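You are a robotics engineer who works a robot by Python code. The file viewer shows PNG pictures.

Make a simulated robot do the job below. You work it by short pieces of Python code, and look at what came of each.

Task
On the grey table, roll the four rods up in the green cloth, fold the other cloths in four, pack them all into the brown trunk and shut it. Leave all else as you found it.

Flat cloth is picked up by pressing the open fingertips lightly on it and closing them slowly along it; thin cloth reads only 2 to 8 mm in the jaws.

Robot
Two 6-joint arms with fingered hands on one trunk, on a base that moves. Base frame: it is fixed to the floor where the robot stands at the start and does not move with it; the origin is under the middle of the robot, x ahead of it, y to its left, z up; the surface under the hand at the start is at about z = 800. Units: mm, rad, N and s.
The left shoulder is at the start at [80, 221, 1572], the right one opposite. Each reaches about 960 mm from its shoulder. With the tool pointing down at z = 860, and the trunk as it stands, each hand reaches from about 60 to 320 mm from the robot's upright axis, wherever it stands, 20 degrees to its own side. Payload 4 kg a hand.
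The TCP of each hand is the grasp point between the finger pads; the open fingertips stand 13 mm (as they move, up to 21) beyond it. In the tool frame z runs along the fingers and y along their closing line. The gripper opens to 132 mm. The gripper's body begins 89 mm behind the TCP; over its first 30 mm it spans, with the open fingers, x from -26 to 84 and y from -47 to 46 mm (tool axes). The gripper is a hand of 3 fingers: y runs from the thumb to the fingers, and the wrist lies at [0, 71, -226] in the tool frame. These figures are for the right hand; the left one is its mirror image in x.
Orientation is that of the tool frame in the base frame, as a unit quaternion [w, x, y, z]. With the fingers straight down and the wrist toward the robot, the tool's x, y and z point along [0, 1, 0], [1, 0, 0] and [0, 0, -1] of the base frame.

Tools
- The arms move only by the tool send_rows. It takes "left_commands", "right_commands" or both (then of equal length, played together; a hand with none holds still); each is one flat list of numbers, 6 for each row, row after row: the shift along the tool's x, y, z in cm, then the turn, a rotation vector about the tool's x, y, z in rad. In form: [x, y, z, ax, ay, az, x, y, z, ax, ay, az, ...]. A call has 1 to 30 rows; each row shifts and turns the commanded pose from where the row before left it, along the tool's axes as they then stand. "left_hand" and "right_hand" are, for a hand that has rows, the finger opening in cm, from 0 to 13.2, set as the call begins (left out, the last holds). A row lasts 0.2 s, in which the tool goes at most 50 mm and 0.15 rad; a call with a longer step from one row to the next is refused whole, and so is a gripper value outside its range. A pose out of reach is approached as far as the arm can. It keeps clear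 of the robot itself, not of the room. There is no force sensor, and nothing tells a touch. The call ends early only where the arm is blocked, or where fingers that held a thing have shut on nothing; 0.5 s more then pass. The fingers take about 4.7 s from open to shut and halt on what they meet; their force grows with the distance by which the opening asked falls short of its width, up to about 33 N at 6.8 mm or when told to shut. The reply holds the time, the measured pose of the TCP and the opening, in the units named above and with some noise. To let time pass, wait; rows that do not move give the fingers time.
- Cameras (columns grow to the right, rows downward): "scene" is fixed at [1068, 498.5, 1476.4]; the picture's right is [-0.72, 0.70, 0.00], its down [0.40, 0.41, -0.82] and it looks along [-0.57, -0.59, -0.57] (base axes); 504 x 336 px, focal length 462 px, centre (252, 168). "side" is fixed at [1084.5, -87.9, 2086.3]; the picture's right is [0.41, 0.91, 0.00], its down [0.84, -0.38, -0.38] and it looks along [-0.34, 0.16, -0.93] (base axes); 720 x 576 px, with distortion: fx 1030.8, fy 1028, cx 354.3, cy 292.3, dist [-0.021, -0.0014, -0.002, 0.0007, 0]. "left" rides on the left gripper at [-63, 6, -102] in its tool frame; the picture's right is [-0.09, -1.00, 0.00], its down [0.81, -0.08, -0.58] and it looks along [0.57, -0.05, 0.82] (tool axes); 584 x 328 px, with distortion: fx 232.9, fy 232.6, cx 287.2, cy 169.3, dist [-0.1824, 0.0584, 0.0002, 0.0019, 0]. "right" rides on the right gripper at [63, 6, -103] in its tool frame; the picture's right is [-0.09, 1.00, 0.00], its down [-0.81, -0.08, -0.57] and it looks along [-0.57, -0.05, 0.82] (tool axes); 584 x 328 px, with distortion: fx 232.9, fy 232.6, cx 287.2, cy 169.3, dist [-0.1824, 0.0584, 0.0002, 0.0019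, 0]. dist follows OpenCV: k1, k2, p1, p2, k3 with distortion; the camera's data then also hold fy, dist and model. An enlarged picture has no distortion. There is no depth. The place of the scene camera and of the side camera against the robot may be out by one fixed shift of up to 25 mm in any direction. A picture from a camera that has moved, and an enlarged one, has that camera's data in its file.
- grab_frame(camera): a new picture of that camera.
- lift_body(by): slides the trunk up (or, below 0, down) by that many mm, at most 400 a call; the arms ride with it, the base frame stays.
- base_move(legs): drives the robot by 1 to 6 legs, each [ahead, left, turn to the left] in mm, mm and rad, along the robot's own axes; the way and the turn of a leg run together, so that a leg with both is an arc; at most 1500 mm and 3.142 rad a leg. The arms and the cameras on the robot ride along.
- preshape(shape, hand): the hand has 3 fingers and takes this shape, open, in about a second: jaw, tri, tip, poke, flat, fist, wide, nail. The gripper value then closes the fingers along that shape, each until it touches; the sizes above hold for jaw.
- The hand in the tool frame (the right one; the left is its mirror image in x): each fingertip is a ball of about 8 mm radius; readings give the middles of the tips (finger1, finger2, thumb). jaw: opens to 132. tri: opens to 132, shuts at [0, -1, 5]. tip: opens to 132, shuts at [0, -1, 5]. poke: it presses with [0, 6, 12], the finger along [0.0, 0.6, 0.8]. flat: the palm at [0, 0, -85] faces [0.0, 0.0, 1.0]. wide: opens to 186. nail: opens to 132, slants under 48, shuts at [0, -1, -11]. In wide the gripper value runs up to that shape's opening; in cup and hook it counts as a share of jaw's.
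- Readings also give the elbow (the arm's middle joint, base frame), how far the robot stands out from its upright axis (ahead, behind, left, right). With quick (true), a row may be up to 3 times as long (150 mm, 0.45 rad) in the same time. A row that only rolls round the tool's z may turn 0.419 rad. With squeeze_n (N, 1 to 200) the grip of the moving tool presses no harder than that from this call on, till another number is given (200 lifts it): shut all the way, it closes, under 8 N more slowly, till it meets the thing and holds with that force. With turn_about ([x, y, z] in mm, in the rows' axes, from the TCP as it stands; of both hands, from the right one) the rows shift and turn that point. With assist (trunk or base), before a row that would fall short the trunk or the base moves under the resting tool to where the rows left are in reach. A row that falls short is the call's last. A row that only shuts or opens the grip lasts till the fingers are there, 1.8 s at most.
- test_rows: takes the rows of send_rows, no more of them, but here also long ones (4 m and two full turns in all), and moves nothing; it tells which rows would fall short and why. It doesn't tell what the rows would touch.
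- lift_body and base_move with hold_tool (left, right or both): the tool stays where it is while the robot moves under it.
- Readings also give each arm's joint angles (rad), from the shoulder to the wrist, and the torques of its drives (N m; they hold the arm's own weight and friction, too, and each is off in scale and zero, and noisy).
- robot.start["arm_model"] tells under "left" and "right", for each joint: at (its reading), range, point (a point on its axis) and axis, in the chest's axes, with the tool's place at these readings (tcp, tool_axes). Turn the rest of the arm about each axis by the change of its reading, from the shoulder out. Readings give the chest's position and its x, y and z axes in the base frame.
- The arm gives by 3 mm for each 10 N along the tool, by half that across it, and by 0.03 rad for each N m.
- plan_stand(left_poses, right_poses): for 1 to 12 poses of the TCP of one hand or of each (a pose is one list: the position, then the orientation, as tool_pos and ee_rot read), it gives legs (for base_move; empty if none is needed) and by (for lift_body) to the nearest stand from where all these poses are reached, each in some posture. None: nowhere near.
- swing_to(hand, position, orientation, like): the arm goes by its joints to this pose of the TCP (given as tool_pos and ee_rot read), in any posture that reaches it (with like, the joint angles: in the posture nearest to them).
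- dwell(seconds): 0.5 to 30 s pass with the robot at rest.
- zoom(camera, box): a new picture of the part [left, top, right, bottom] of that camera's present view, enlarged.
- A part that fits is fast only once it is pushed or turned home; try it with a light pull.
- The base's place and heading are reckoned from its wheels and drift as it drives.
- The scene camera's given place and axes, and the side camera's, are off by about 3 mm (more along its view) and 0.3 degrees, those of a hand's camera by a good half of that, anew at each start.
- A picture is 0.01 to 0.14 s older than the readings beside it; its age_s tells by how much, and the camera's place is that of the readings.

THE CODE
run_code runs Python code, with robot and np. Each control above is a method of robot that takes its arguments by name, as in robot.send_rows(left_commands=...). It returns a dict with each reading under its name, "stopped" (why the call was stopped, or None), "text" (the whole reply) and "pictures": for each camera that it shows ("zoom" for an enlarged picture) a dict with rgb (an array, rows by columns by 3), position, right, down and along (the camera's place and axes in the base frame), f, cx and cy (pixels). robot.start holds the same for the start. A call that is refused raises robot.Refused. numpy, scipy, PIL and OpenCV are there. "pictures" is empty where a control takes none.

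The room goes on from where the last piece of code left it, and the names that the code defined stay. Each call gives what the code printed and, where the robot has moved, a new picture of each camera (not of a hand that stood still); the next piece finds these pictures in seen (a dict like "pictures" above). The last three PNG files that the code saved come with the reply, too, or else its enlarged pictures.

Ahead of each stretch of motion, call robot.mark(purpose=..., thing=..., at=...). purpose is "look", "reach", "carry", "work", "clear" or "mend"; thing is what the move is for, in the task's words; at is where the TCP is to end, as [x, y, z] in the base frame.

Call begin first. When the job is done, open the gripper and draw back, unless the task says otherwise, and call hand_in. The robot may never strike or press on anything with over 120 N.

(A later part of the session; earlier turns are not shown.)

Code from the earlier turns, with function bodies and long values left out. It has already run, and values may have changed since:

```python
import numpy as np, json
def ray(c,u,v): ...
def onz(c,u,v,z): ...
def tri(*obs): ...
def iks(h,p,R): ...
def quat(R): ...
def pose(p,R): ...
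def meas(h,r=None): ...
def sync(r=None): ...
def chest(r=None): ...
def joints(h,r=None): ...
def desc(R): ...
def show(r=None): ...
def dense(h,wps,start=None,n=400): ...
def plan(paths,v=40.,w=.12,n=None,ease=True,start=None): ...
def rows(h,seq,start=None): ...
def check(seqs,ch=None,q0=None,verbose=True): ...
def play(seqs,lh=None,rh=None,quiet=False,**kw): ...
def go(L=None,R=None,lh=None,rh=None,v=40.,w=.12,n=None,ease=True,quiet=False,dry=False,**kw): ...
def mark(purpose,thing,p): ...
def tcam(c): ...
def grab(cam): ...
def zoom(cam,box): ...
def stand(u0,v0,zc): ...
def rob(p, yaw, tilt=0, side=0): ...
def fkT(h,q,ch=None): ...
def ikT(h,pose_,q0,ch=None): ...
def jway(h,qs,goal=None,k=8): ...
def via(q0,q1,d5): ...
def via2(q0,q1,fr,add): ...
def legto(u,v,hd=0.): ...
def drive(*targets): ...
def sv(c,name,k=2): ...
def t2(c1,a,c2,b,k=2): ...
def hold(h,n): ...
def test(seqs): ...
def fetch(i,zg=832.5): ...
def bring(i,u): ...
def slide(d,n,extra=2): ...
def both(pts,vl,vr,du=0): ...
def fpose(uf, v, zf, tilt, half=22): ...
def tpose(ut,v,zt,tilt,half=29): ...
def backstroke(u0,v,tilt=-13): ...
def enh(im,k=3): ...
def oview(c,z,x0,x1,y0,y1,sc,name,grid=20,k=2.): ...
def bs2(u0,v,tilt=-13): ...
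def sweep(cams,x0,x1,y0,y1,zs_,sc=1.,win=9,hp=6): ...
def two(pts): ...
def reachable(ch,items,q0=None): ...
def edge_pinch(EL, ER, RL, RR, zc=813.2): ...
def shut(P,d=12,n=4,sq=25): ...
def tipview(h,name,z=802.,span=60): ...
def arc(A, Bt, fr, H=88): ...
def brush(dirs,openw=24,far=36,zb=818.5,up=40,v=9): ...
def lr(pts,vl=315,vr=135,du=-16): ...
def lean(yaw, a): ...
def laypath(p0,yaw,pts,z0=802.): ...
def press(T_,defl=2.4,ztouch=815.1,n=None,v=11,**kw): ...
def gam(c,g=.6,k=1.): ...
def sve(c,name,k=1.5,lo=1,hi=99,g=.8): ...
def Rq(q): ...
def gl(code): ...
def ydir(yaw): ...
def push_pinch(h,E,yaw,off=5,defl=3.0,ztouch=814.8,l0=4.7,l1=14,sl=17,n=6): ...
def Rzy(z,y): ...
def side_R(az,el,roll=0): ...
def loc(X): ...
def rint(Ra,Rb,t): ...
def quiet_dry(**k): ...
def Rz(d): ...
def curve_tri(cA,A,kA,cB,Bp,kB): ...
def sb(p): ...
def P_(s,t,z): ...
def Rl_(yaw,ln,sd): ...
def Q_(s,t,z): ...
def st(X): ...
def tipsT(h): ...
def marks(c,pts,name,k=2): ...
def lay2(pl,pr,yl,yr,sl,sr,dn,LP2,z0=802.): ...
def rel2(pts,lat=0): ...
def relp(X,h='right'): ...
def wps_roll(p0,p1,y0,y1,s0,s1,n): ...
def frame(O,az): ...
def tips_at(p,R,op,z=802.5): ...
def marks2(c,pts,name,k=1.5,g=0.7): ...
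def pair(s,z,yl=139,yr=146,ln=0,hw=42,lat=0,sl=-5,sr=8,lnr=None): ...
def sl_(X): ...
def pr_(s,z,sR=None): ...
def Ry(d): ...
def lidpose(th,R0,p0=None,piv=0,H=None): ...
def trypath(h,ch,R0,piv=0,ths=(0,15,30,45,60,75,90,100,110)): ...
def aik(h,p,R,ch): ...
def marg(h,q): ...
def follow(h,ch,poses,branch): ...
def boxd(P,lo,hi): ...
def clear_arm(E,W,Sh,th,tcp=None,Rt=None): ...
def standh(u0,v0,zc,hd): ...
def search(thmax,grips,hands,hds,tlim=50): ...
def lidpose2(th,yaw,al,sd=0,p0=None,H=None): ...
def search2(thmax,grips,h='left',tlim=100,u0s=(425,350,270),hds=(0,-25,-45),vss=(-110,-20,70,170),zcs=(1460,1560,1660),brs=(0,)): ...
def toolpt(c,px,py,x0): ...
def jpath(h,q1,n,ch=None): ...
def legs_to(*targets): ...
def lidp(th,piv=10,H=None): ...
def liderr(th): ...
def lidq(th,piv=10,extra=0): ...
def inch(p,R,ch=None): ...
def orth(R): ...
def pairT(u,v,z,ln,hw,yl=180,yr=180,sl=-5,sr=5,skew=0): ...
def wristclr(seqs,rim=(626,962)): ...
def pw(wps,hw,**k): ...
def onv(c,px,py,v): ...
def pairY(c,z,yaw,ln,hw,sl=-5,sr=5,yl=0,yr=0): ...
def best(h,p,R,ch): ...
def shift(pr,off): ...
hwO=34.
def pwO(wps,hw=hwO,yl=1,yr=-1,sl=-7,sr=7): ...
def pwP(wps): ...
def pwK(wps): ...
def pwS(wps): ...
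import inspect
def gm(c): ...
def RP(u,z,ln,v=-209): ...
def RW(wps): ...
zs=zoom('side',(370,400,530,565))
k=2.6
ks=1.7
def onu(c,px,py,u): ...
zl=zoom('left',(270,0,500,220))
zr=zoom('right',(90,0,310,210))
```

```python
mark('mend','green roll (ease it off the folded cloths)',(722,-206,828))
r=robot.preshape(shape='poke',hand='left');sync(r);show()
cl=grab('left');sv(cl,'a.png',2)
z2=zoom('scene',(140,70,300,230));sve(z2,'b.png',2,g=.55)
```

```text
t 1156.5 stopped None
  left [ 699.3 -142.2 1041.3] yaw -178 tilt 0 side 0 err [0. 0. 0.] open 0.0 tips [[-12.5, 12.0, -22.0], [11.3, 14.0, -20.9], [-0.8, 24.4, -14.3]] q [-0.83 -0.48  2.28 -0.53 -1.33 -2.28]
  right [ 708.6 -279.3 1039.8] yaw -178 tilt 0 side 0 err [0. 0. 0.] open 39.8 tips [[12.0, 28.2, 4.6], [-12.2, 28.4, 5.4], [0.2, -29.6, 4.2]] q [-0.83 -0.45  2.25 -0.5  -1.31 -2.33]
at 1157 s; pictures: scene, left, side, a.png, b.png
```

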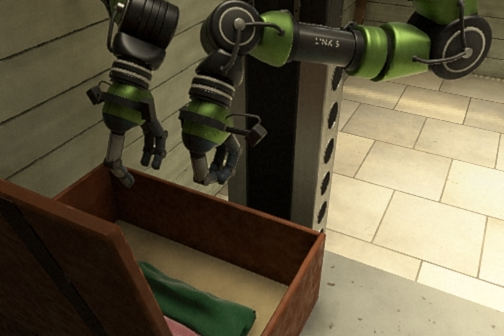

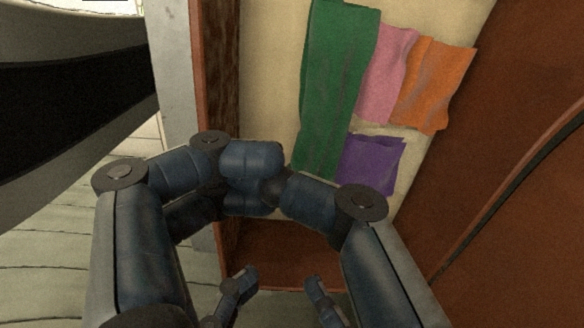

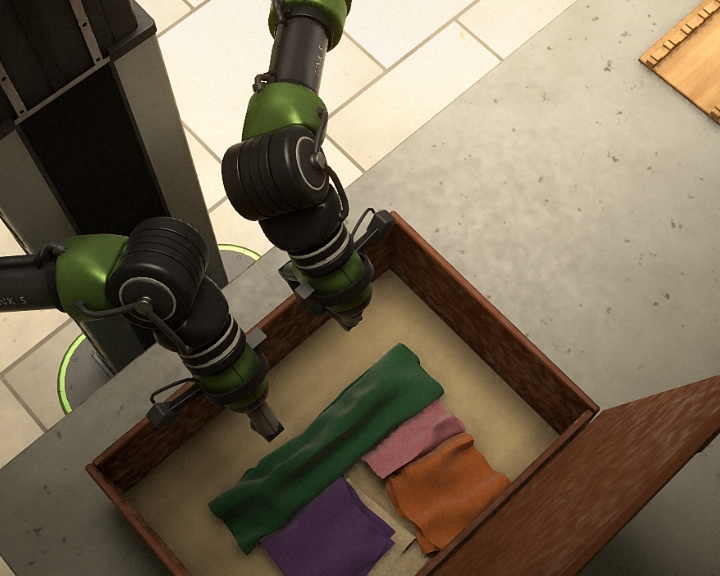

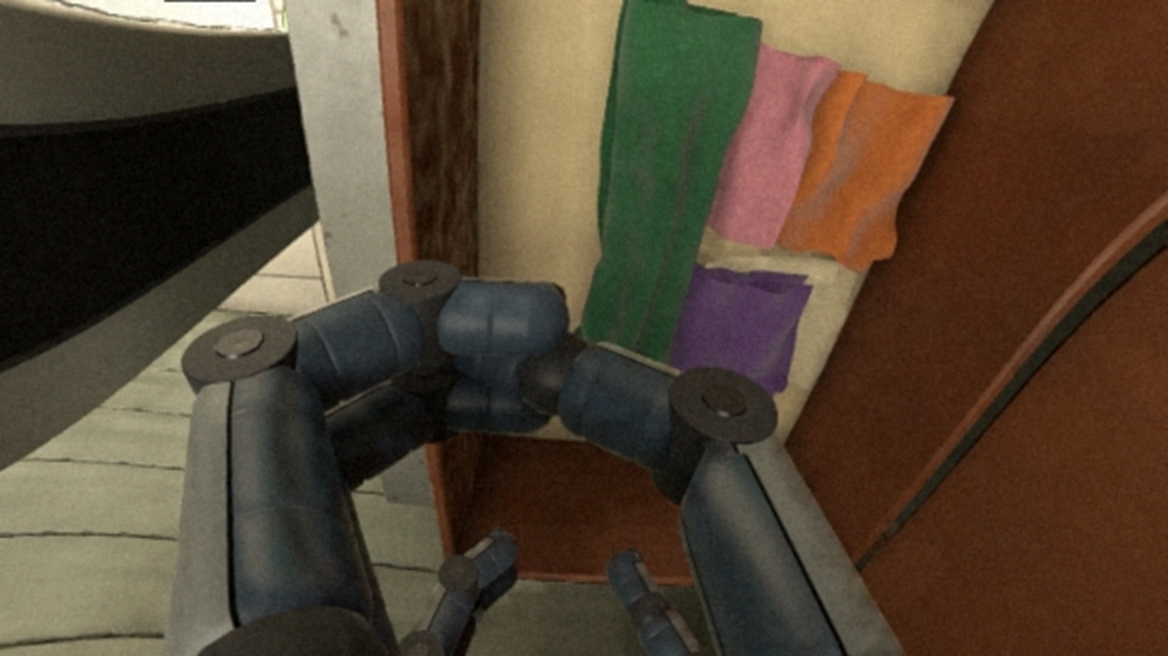

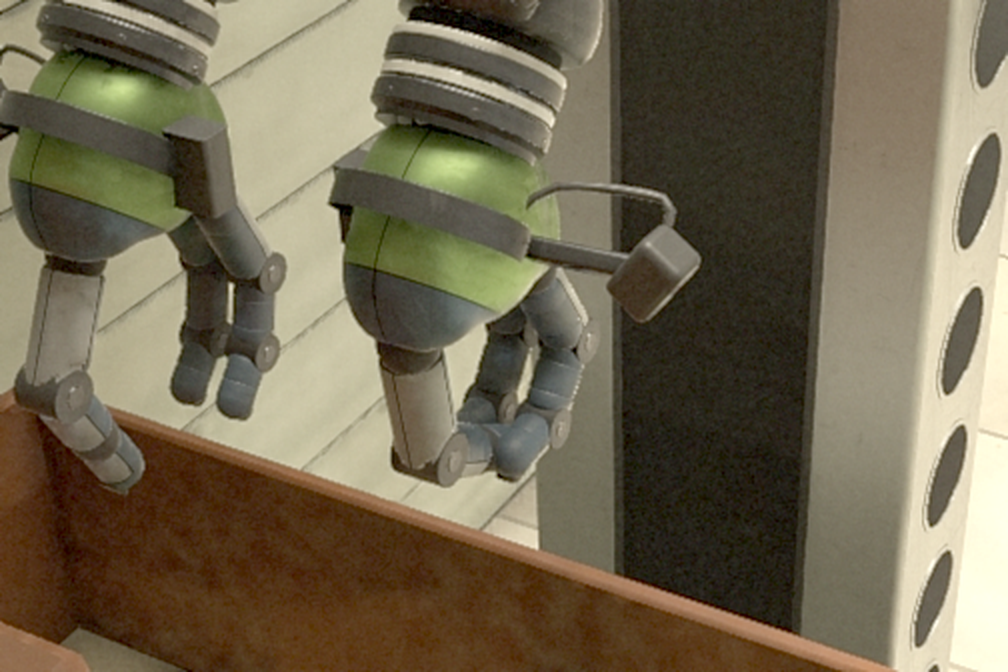

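```python
print(r['text'])
r=robot.dwell(seconds=0.7);sync(r);show()
```

```text
time_s: 1156.5
left_tool_pos: [709.0, 80.9, 1041.3]
left_ee_rot: [-0.002, 0.82, -0.573, -0.002]
left_opening: 0.0
left_shape: poke
left_fingertips: [[-12.5, 12.0, -22.0], [11.3, 14.0, -20.9], [-0.8, 24.4, -14.3]]
left_joint angles: [-0.829, -0.483, 0.0, 2.276, -0.527, -1.33, -2.281]
left_joint torques: [1.52, -1.75, 0.8, 12.61, -0.24, 0.21, 0.02]
left_elbow: [343.0, 221.0, 1229.0]
right_tool_pos: [760.2, -46.7, 1039.8]
right_ee_rot: [-0.002, 0.819, -0.574, -0.001]
right_opening: 39.8
right_shape: jaw
right_fingertips: [[12.0, 28.2, 4.6], [-12.2, 28.4, 5.4], [0.2, -29.6, 4.2]]
right_joint angles: [-0.829, -0.45, 0.0, 2.251, -0.501, -1.307, -2.325]
right_joint torques: [-0.64, 1.15, 0.79, 10.2, -0.37, 0.4, 0.37]
right_elbow: [555.0, -384.0, 1225.0]
trunk travel left (down, up): [-831.0, 9.0]
robot x, y, heading: [458.9, -83.5, 0.331]
stands out: [360.0, 290.0, 400.0, 390.0]
chest position: [461.6, -81.8, 1578.6]
chest axes: [[0.9479, 0.3185, -0.0005], [-0.3185, 0.9479, 0.0], [0.0004, 0.0002, 1.0]]
t 1157.2 stopped None
  left [ 699.3 -142.2 1041.3] yaw -178 tilt 0 side 0 err [0. 0. 0.] open 0.0 tips [[-11.9, 13.3, -23.1], [12.1, 14.6, -23.0], [0.2, 24.9, -16.2]] q [-0.83 -0.48  2.28 -0.53 -1.33 -2.28]
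  right [ 708.6 -279.3 1039.8] yaw -178 tilt 0 side 0 err [0. 0. 0.] open 39.8 tips [[12.0, 28.2, 4.6], [-12.2, 28.4, 5.4], [0.2, -29.6, 4.2]] q [-0.83 -0.45  2.25 -0.5  -1.31 -2.33]
at 1157 s; pictures: scene, side
```

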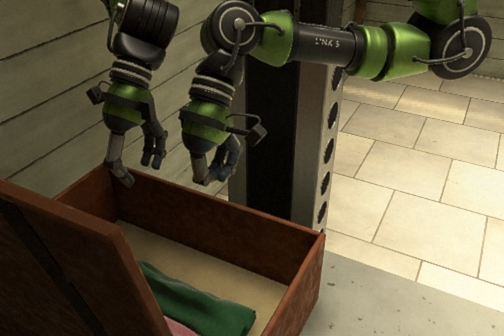

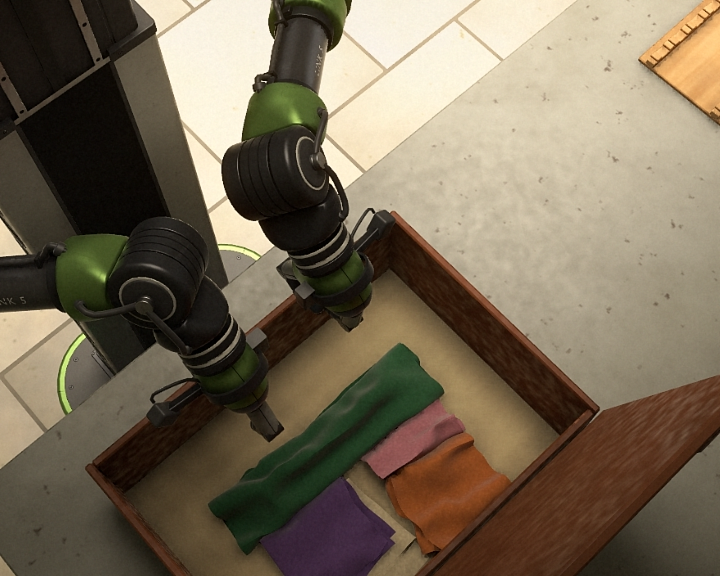

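```python
r=robot.preshape(shape='jaw',hand='left');sync(r);show()
TH=np.array([0,-37.5,4.2])
def thp(u,v,z,ln,yaw=181,off=TH):
    R=Rl_(yaw,ln,0); return (np.array([u,v,z],float)-R@off,R)
paths={'left':[thp(770,-165,1010,-8),thp(808,-203,920,-20),thp(814,-206,858,-25)],
       'right':[(np.array([712,-350,1075.]),Rl_(174,0,0)),(np.array([716,-400,1095.]),Rl_(166,0,0)),(np.array([718,-420,1100.]),Rl_(162,0,0))]}
seqs=plan(paths,v=26,w=.09)
check(seqs);test(seqs)
print([np.round(np.linalg.norm(a[0][:2]-b[0][:2])) for a,b in zip(seqs['left'],seqs['right'])])
```

```text
t 1158.1 stopped None
  left [ 699.3 -142.2 1041.3] yaw -178 tilt 0 side 0 err [0. 0. 0.] open 132.0 tips [[-11.9, 73.6, 6.0], [12.4, 75.8, 6.7], [-0.6, -76.0, 5.1]] q [-0.83 -0.48  2.28 -0.53 -1.33 -2.28]
  right [ 708.7 -279.4 1039.8] yaw -178 tilt 0 side 0 err [0. 0. 0.] open 39.8 tips [[12.0, 28.2, 4.6], [-12.2, 28.4, 5.4], [0.2, -29.6, 4.2]] q [-0.83 -0.45  2.25 -0.5  -1.31 -2.33]
left 12 rows; ik err 0.0 margins [1.07 0.7  0.31 2.36 0.63 0.49] max dq 0.12 end [-0.58  0.05  1.35 -0.15 -1.19 -2.52]
right 12 rows; ik err 0.0 margins [1.08 0.59 0.08 2.38 0.68 0.41] max dq 0.08 end [-0.25 -0.56  2.49 -0.37 -1.33 -2.59]
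every row is in reach
[np.float64(144.0), np.float64(157.0), np.float64(171.0), np.float64(183.0), np.float64(190.0), np.float64(194.0), np.float64(197.0), np.float64(201.0), np.float64(208.0), np.float64(216.0), np.float64(221.0), np.float64(223.0)]
at 1158 s; pictures: scene, left, side
```

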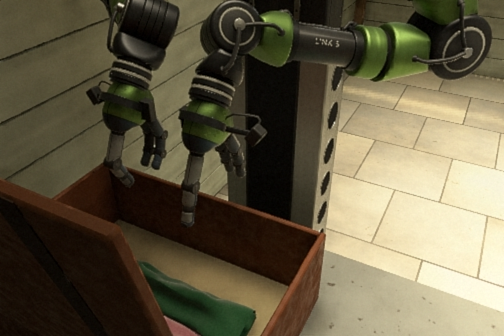

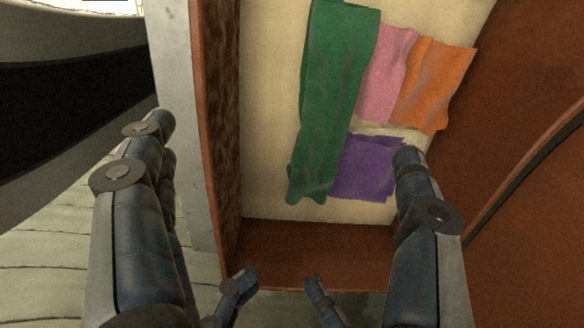

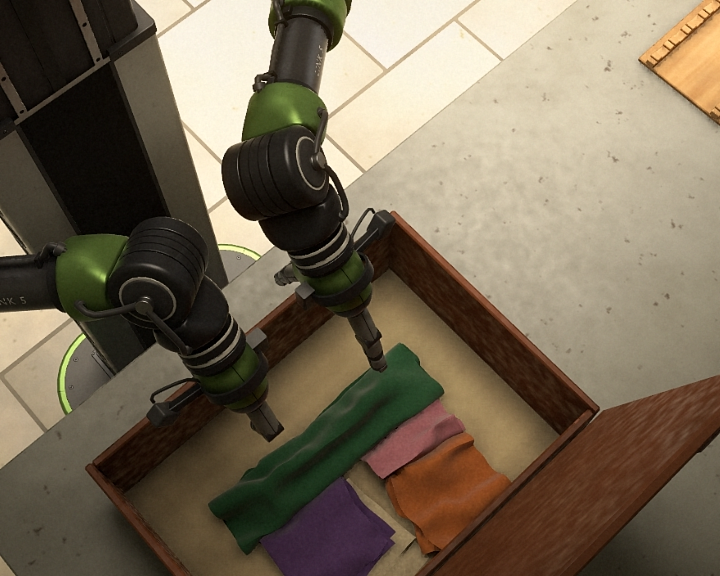

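```python
paths={'left':[thp(775,-162,1012,-8),thp(808,-203,920,-20),thp(814,-206,858,-25)],
       'right':[(np.array([714,-350,1060.]),Rl_(174,0,0)),(np.array([722,-400,1075.]),Rl_(166,0,0)),(np.array([726,-420,1080.]),Rl_(162,0,0))]}
seqs=plan(paths,v=22,w=.09)
check(seqs)
if test(seqs):
    play(seqs,56,40)
    print(tipsT('left').round(1))
    cl=grab('left');marks(cl,[(814,-206,815),(800,-206,815),(780,-206,815)],'a.png')
    z1=zoom('side',(300,380,460,540));sve(z1,'b.png',1.5,g=.6)
```

```text
left 13 rows; ik err 0.0 margins [1.08 0.7  0.31 2.37 0.63 0.49] max dq 0.11 end [-0.58  0.05  1.35 -0.15 -1.19 -2.52]
right 13 rows; ik err 0.0 margins [1.08 0.59 0.14 2.38 0.71 0.42] max dq 0.08 end [-0.24 -0.55  2.43 -0.36 -1.28 -2.58]
every row is in reach
t 1161.4 stopped None
  left [ 782.5 -207.6  878. ] yaw -179 tilt -25 side -0 err [ 0.7 -1.   0.3] open 56.0 tips [[-11.5, 36.1, 5.2], [12.3, 35.7, 6.4], [-0.2, -36.5, 3.5]] q [-0.58  0.04  1.37 -0.15 -1.19 -2.52]
  right [ 726.4 -419.7 1080. ] yaw 162 tilt -0 side 0 err [0.4 0.3 0. ] open 39.8 tips [[12.0, 28.2, 4.6], [-12.2, 28.4, 5.4], [0.2, -29.6, 4.2]] q [-0.25 -0.56  2.44 -0.37 -1.28 -2.57]
[[ 747.4 -196.5  888.6]
 [ 747.6 -220.3  887.4]
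 [ 814.  -207.   859.3]]
at 1161 s; pictures: scene, right, left, side, a.png, b.png
```

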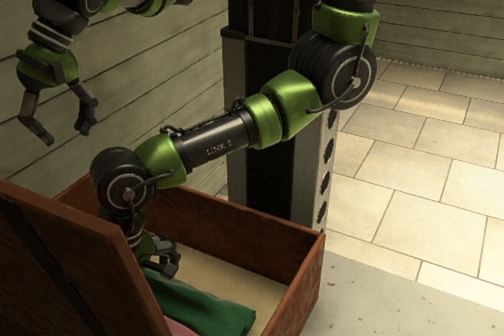

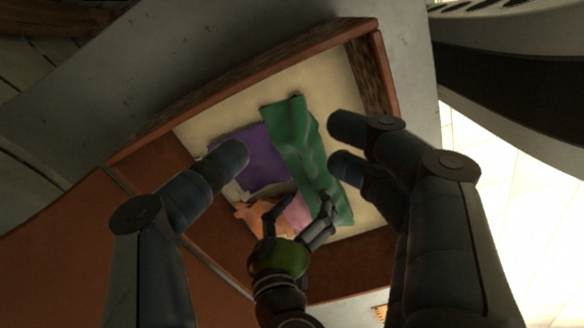

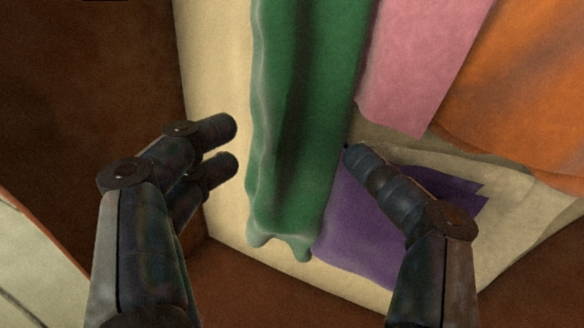

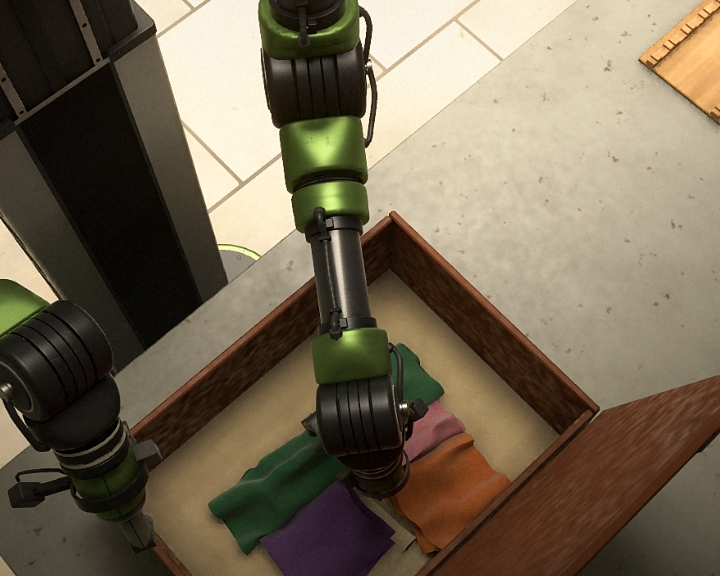

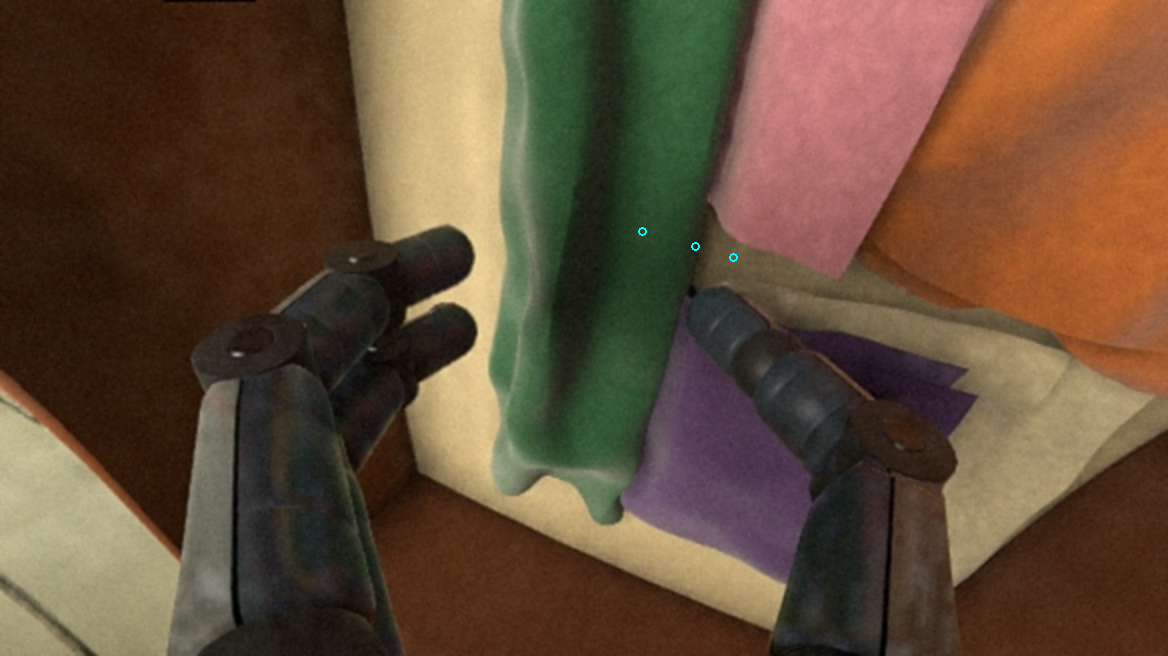

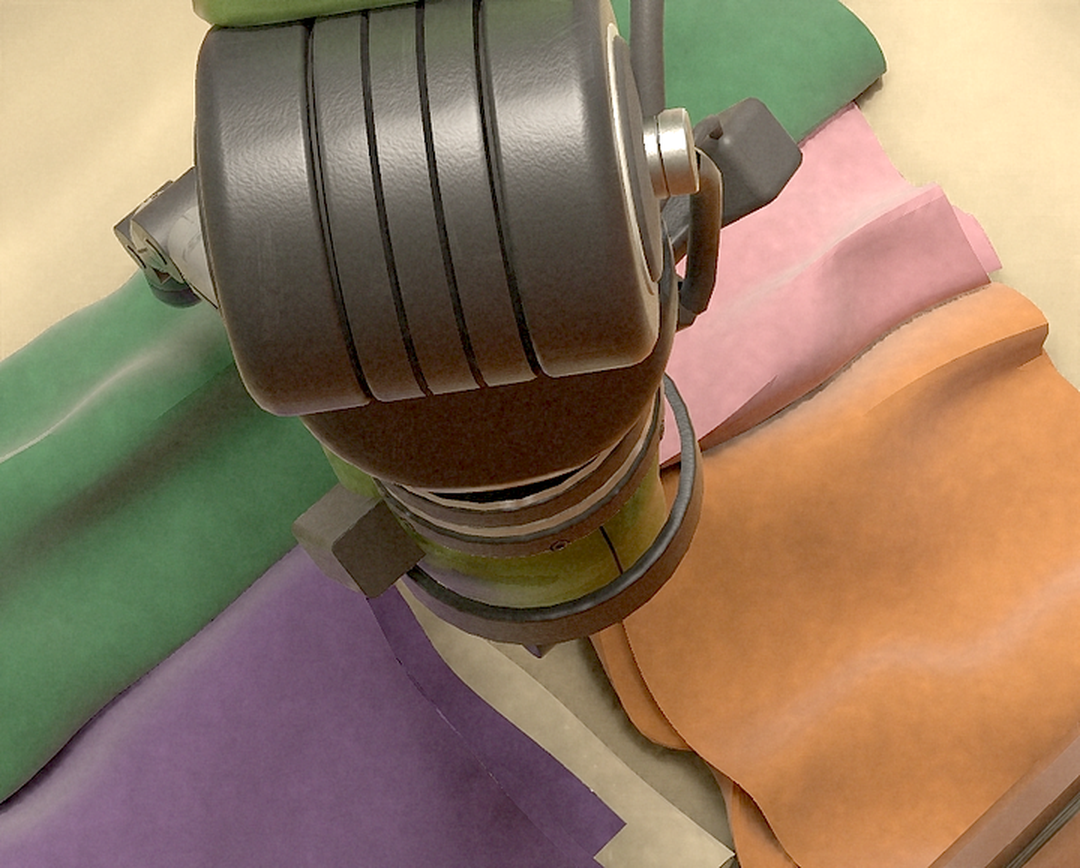

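```python
seqs=plan({'left':[thp(813,-205,832,-25),thp(806,-205,824.5,-25),thp(775,-205,824,-25)]},v=6,w=.05)
if test(seqs):
    play(seqs,56,None)
    print(tipsT('left').round(1))
    cl=grab('left');sv(cl,'a.png',2)
    z1=zoom('side',(180,300,540,576));sve(z1,'b.png',1.6,g=.7)
    zr=zoom('right',(190,70,380,270));sve(zr,'c.png',2.4,g=.7)
```

```text
every row is in reach
t 1164.8 stopped None
  left [ 743.6 -206.8  844.1] yaw -179 tilt -25 side -1 err [ 0.8 -1.2  0.4] open 55.8 tips [[-11.5, 36.1, 5.2], [12.3, 35.7, 6.4], [0.1, -35.9, 3.9]] q [-0.64 -0.02  1.34 -0.17 -1.11 -2.44]
  right [ 726.4 -419.6 1079.9] yaw 162 tilt -0 side -0 err [ 0.4  0.4 -0.1] open 39.8 tips [[12.0, 28.2, 4.6], [-12.2, 28.4, 5.4], [0.2, -29.6, 4.2]] q [-0.25 -0.56  2.44 -0.37 -1.28 -2.57]
[[ 708.6 -195.7  854.7]
 [ 708.7 -219.5  853.5]
 [ 774.4 -206.6  825.3]]
at 1165 s; pictures: scene, left, side, a.png, b.png, c.png
```

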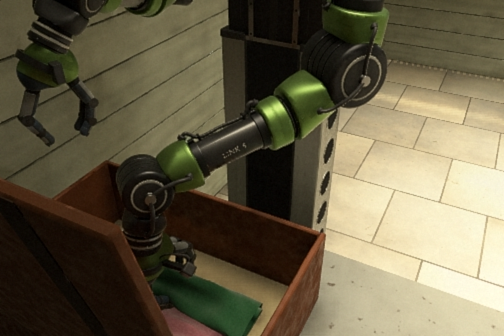

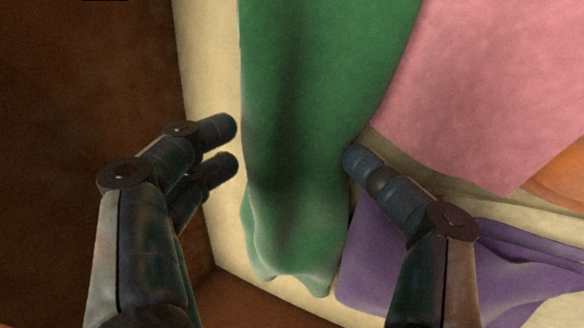

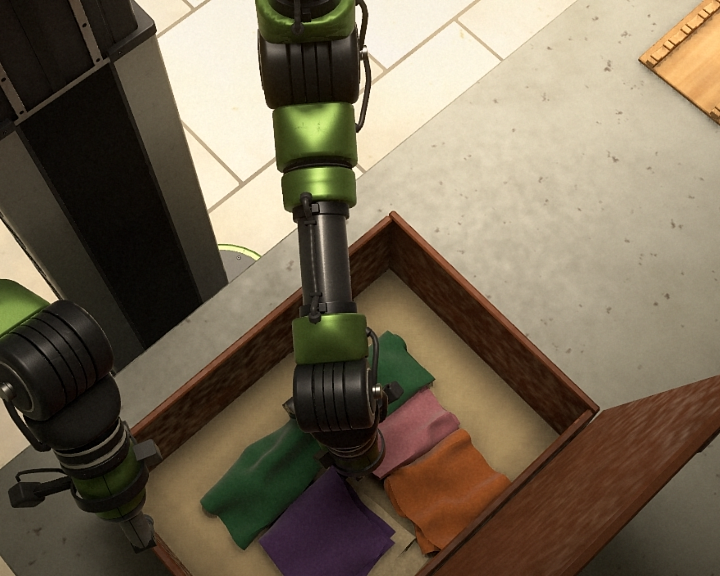

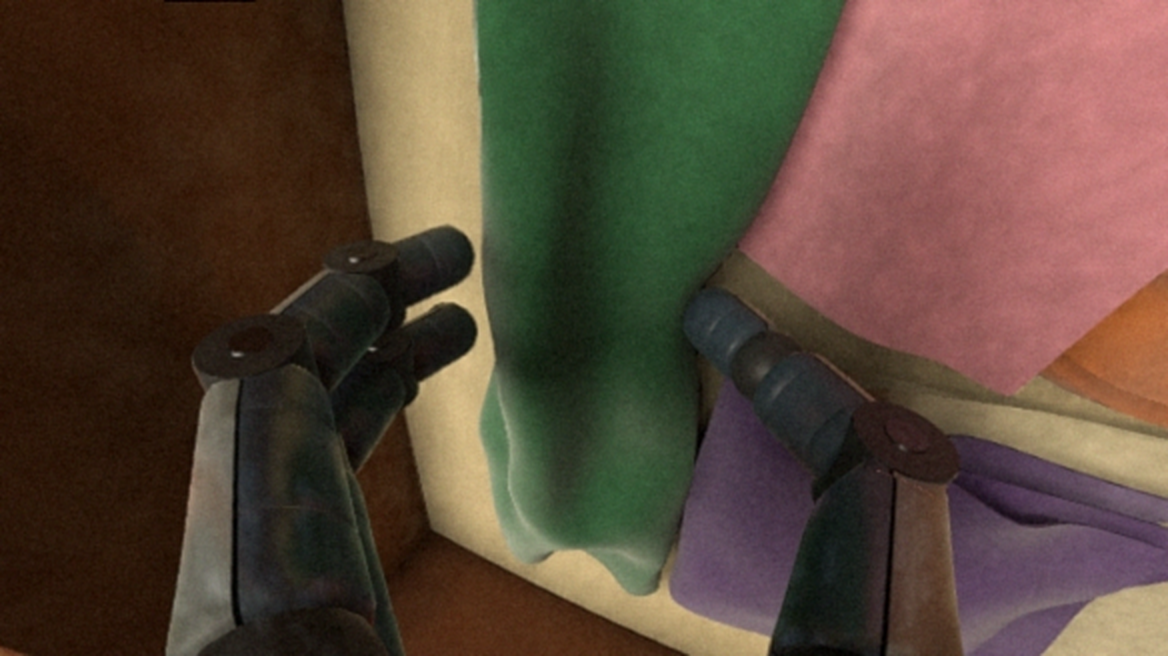

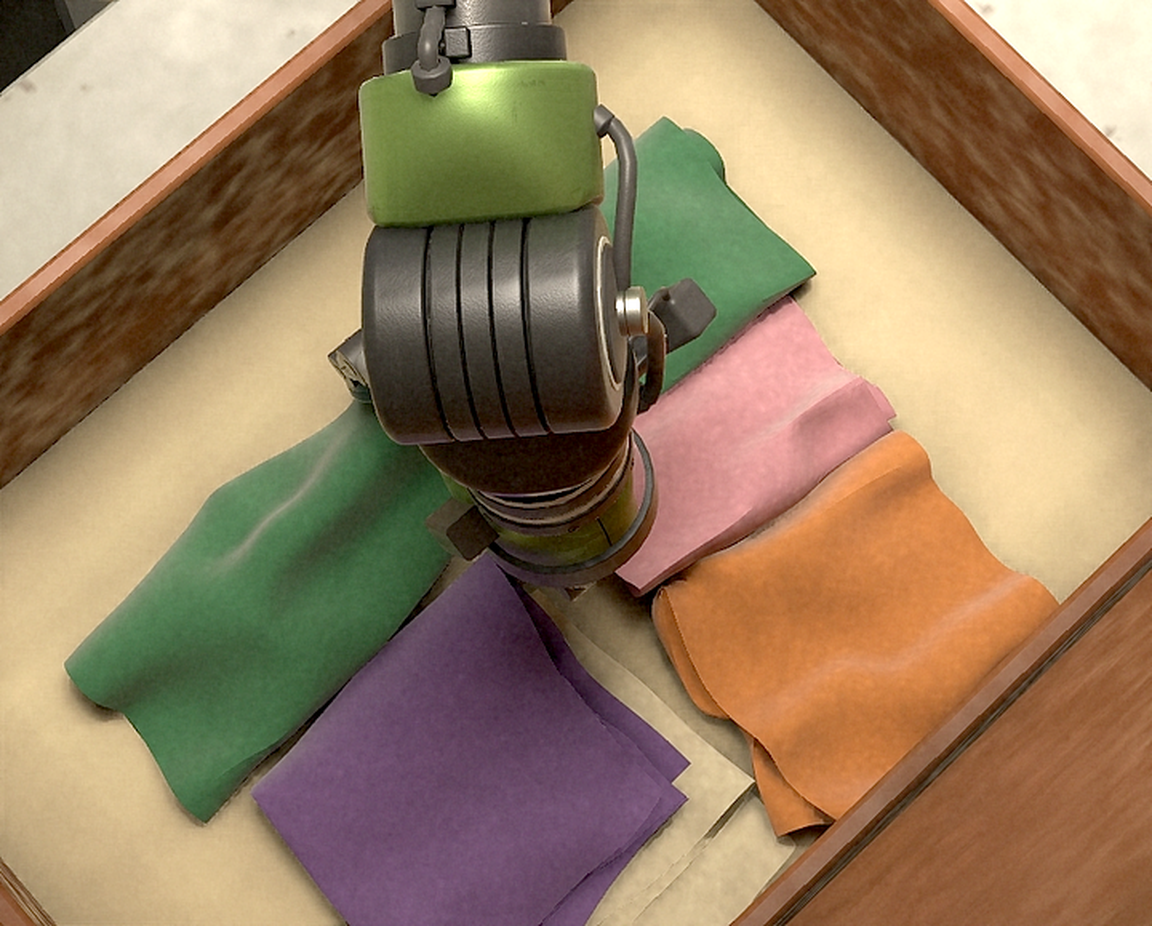

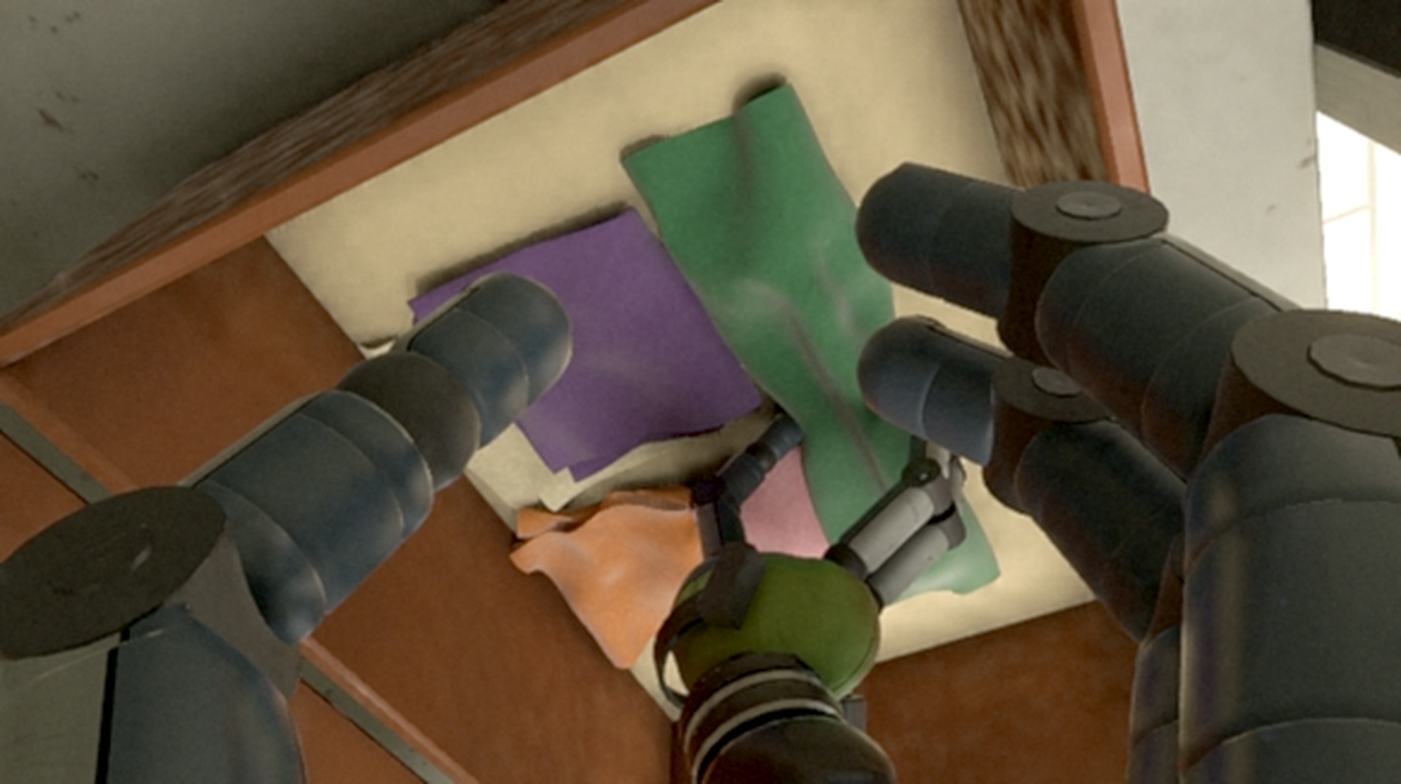

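```python
seqs=plan({'left':[thp(736,-205,824,-27)]},v=6,w=.05)
if test(seqs):
    play(seqs,56,None)
    print(tipsT('left').round(1))
    cl=grab('left');sv(cl,'a.png',2)
    z1=zoom('side',(150,280,540,576));sve(z1,'b.png',1.6,g=.7)
    zr=zoom('right',(190,70,380,270));sve(zr,'c.png',2.4,g=.7)
```

```text
every row is in reach
t 1167.5 stopped None
  left [ 705.4 -206.9  845.4] yaw -179 tilt -27 side -1 err [ 0.9 -1.4  0.6] open 55.2 tips [[-11.5, 36.1, 5.2], [12.3, 35.7, 6.4], [0.2, -36.8, 4.0]] q [-0.7  -0.09  1.4  -0.16 -1.14 -2.39]
  right [ 726.3 -419.6 1080. ] yaw 162 tilt -0 side -0 err [0.3 0.4 0. ] open 39.8 tips [[12.0, 28.2, 4.6], [-12.2, 28.4, 5.4], [0.2, -29.6, 4.2]] q [-0.25 -0.56  2.44 -0.37 -1.28 -2.57]
[[ 670.6 -195.9  857. ]
 [ 670.8 -219.7  855.9]
 [ 736.4 -206.7  825.2]]
at 1168 s; pictures: scene, left, side, a.png, b.png, c.png
```

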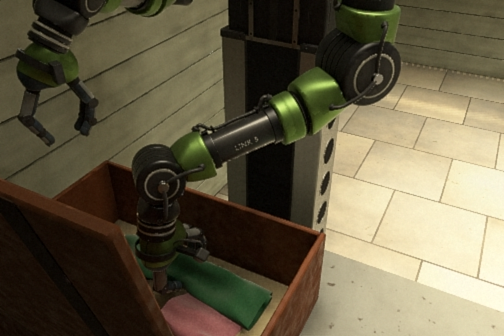

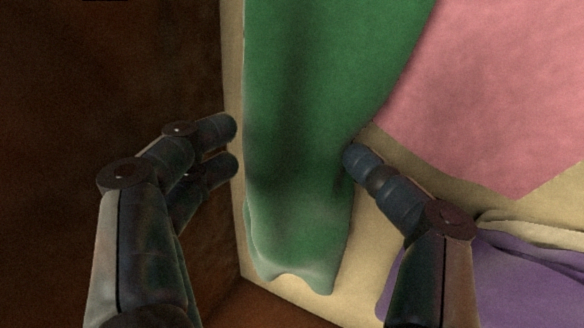

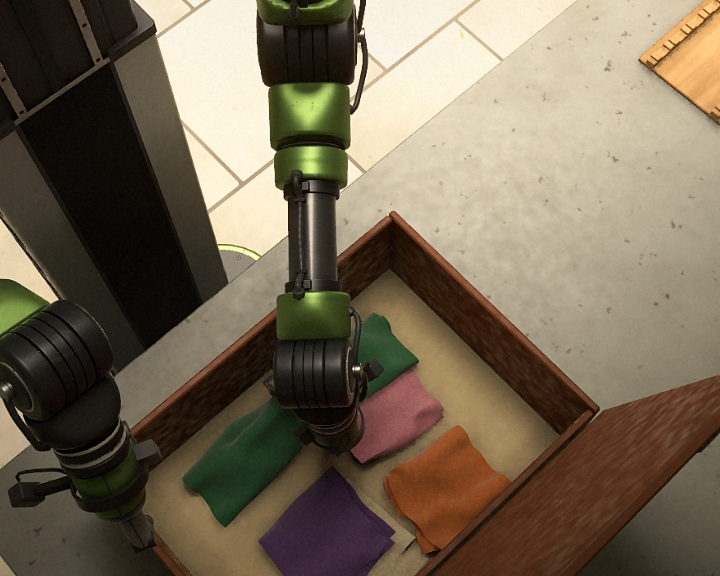

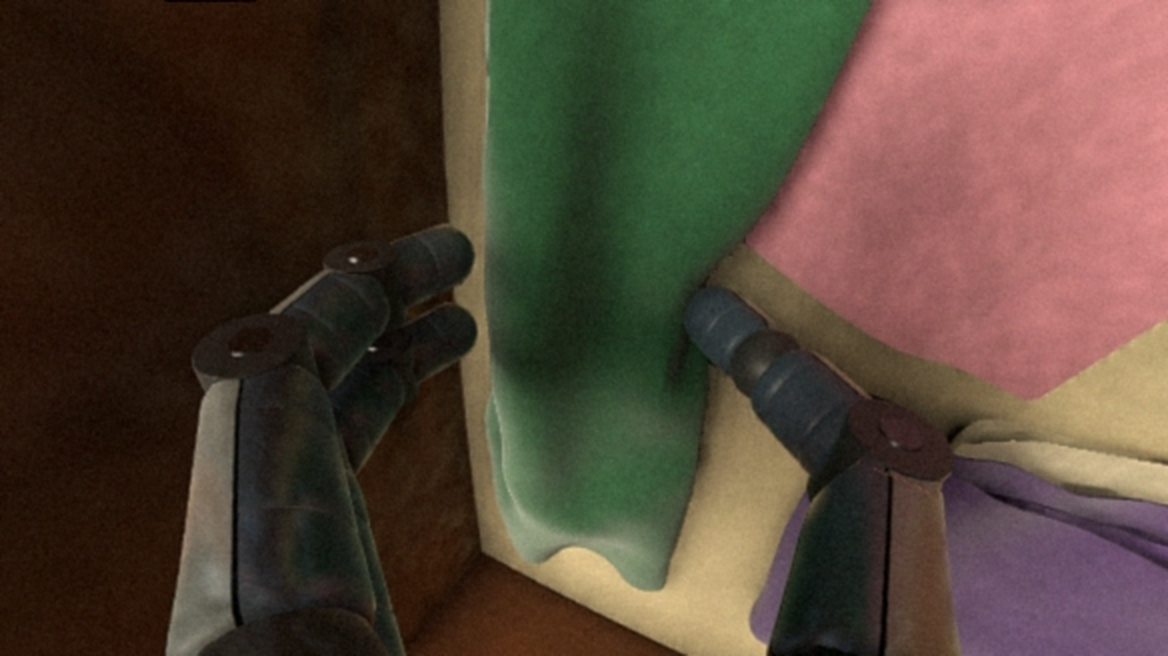

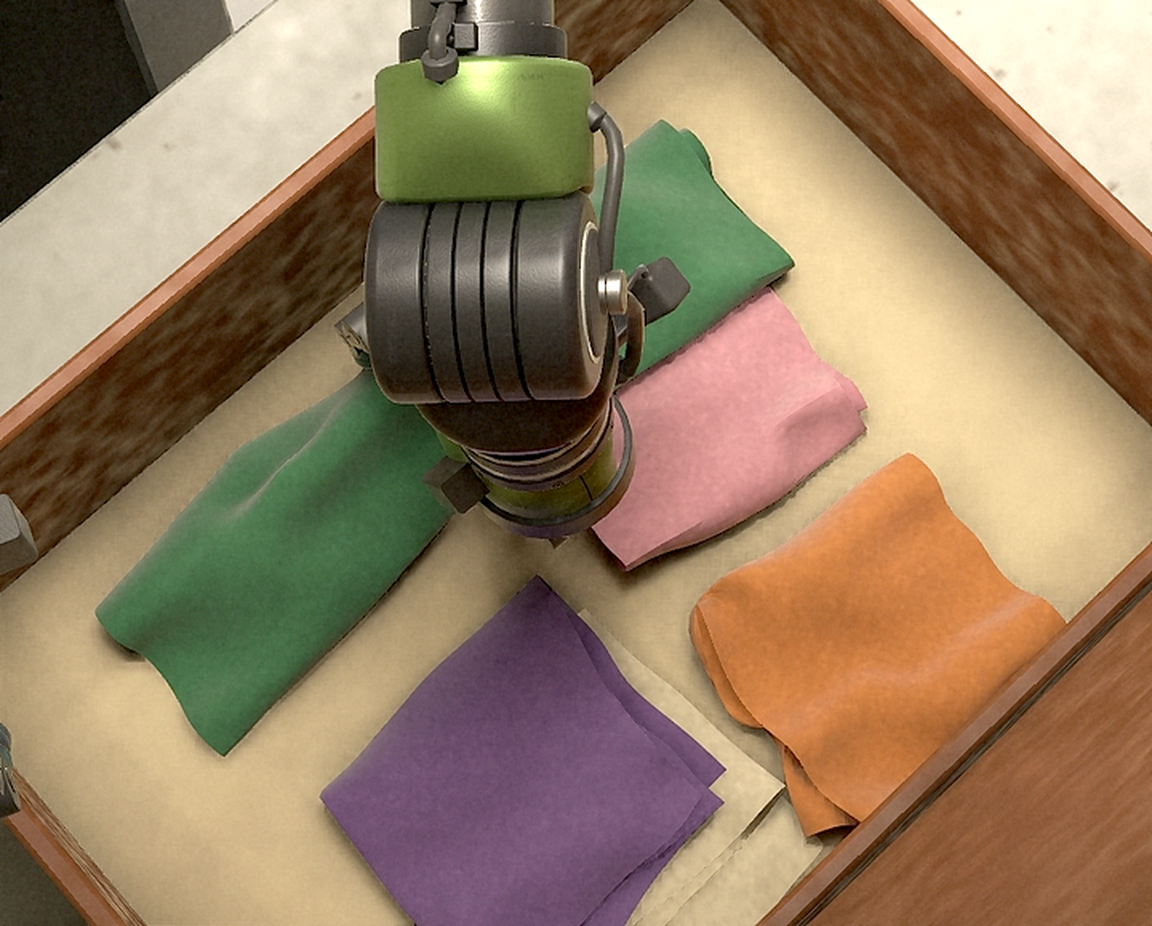

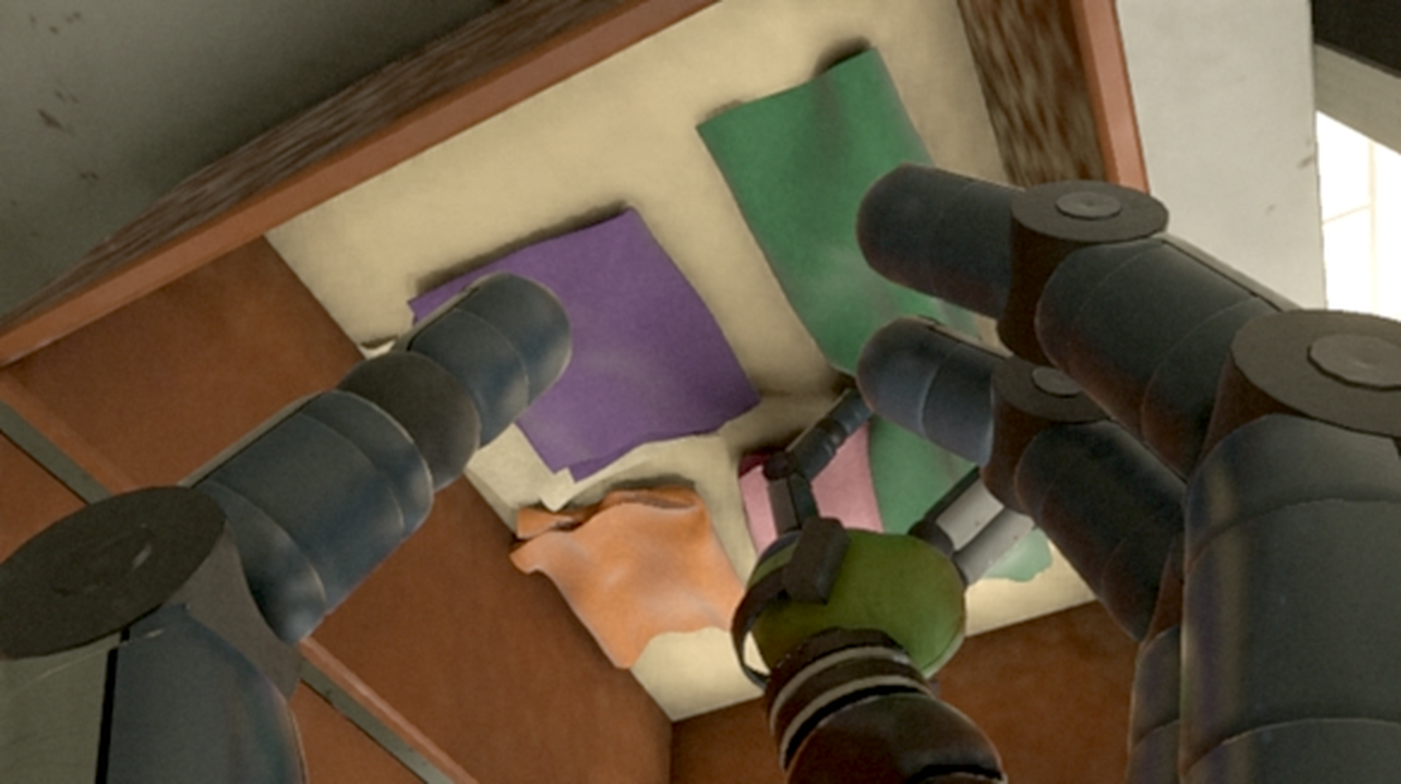

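```python
mark('clear','green roll',(730,-150,1000))
seqs=plan({'left':[thp(743,-205,838,-27),thp(760,-190,900,-20),thp(772,-150,990,-5,184)]},v=22,w=.08)
check(seqs)
if test(seqs):
    play(seqs,56,None)
    cl=grab('left');cr=grab('right')
    z1=zoom('side',(150,280,540,576));sve(z1,'b.png',1.6,g=.7)
    sv(cl,'a.png',2)
    zr=zoom('right',(190,70,380,270));sve(zr,'c.png',2.4,g=.7)
```

```text
left 10 rows; ik err 0.0 margins [1.19 0.8  0.5  2.45 0.73 0.58] max dq 0.09 end [-0.68 -0.35  2.07 -0.41 -1.27 -2.37]
every row is in reach
t 1170.1 stopped None
  left [ 735.  -152.7  997.5] yaw -176 tilt -5 side -0 err [-0.1 -0.1  0. ] open 55.5 tips [[-11.5, 36.1, 5.2], [12.3, 35.7, 6.4], [0.2, -36.8, 4.0]] q [-0.69 -0.35  2.08 -0.42 -1.28 -2.36]
  right [ 725.8 -419.3 1080.2] yaw 162 tilt -0 side -0 err [-0.2  0.7  0.2] open 39.8 tips [[12.0, 28.2, 4.6], [-12.2, 28.4, 5.4], [0.2, -29.6, 4.2]] q [-0.25 -0.56  2.44 -0.37 -1.28 -2.57]
at 1170 s; pictures: scene, left, side, b.png, a.png, c.png
```

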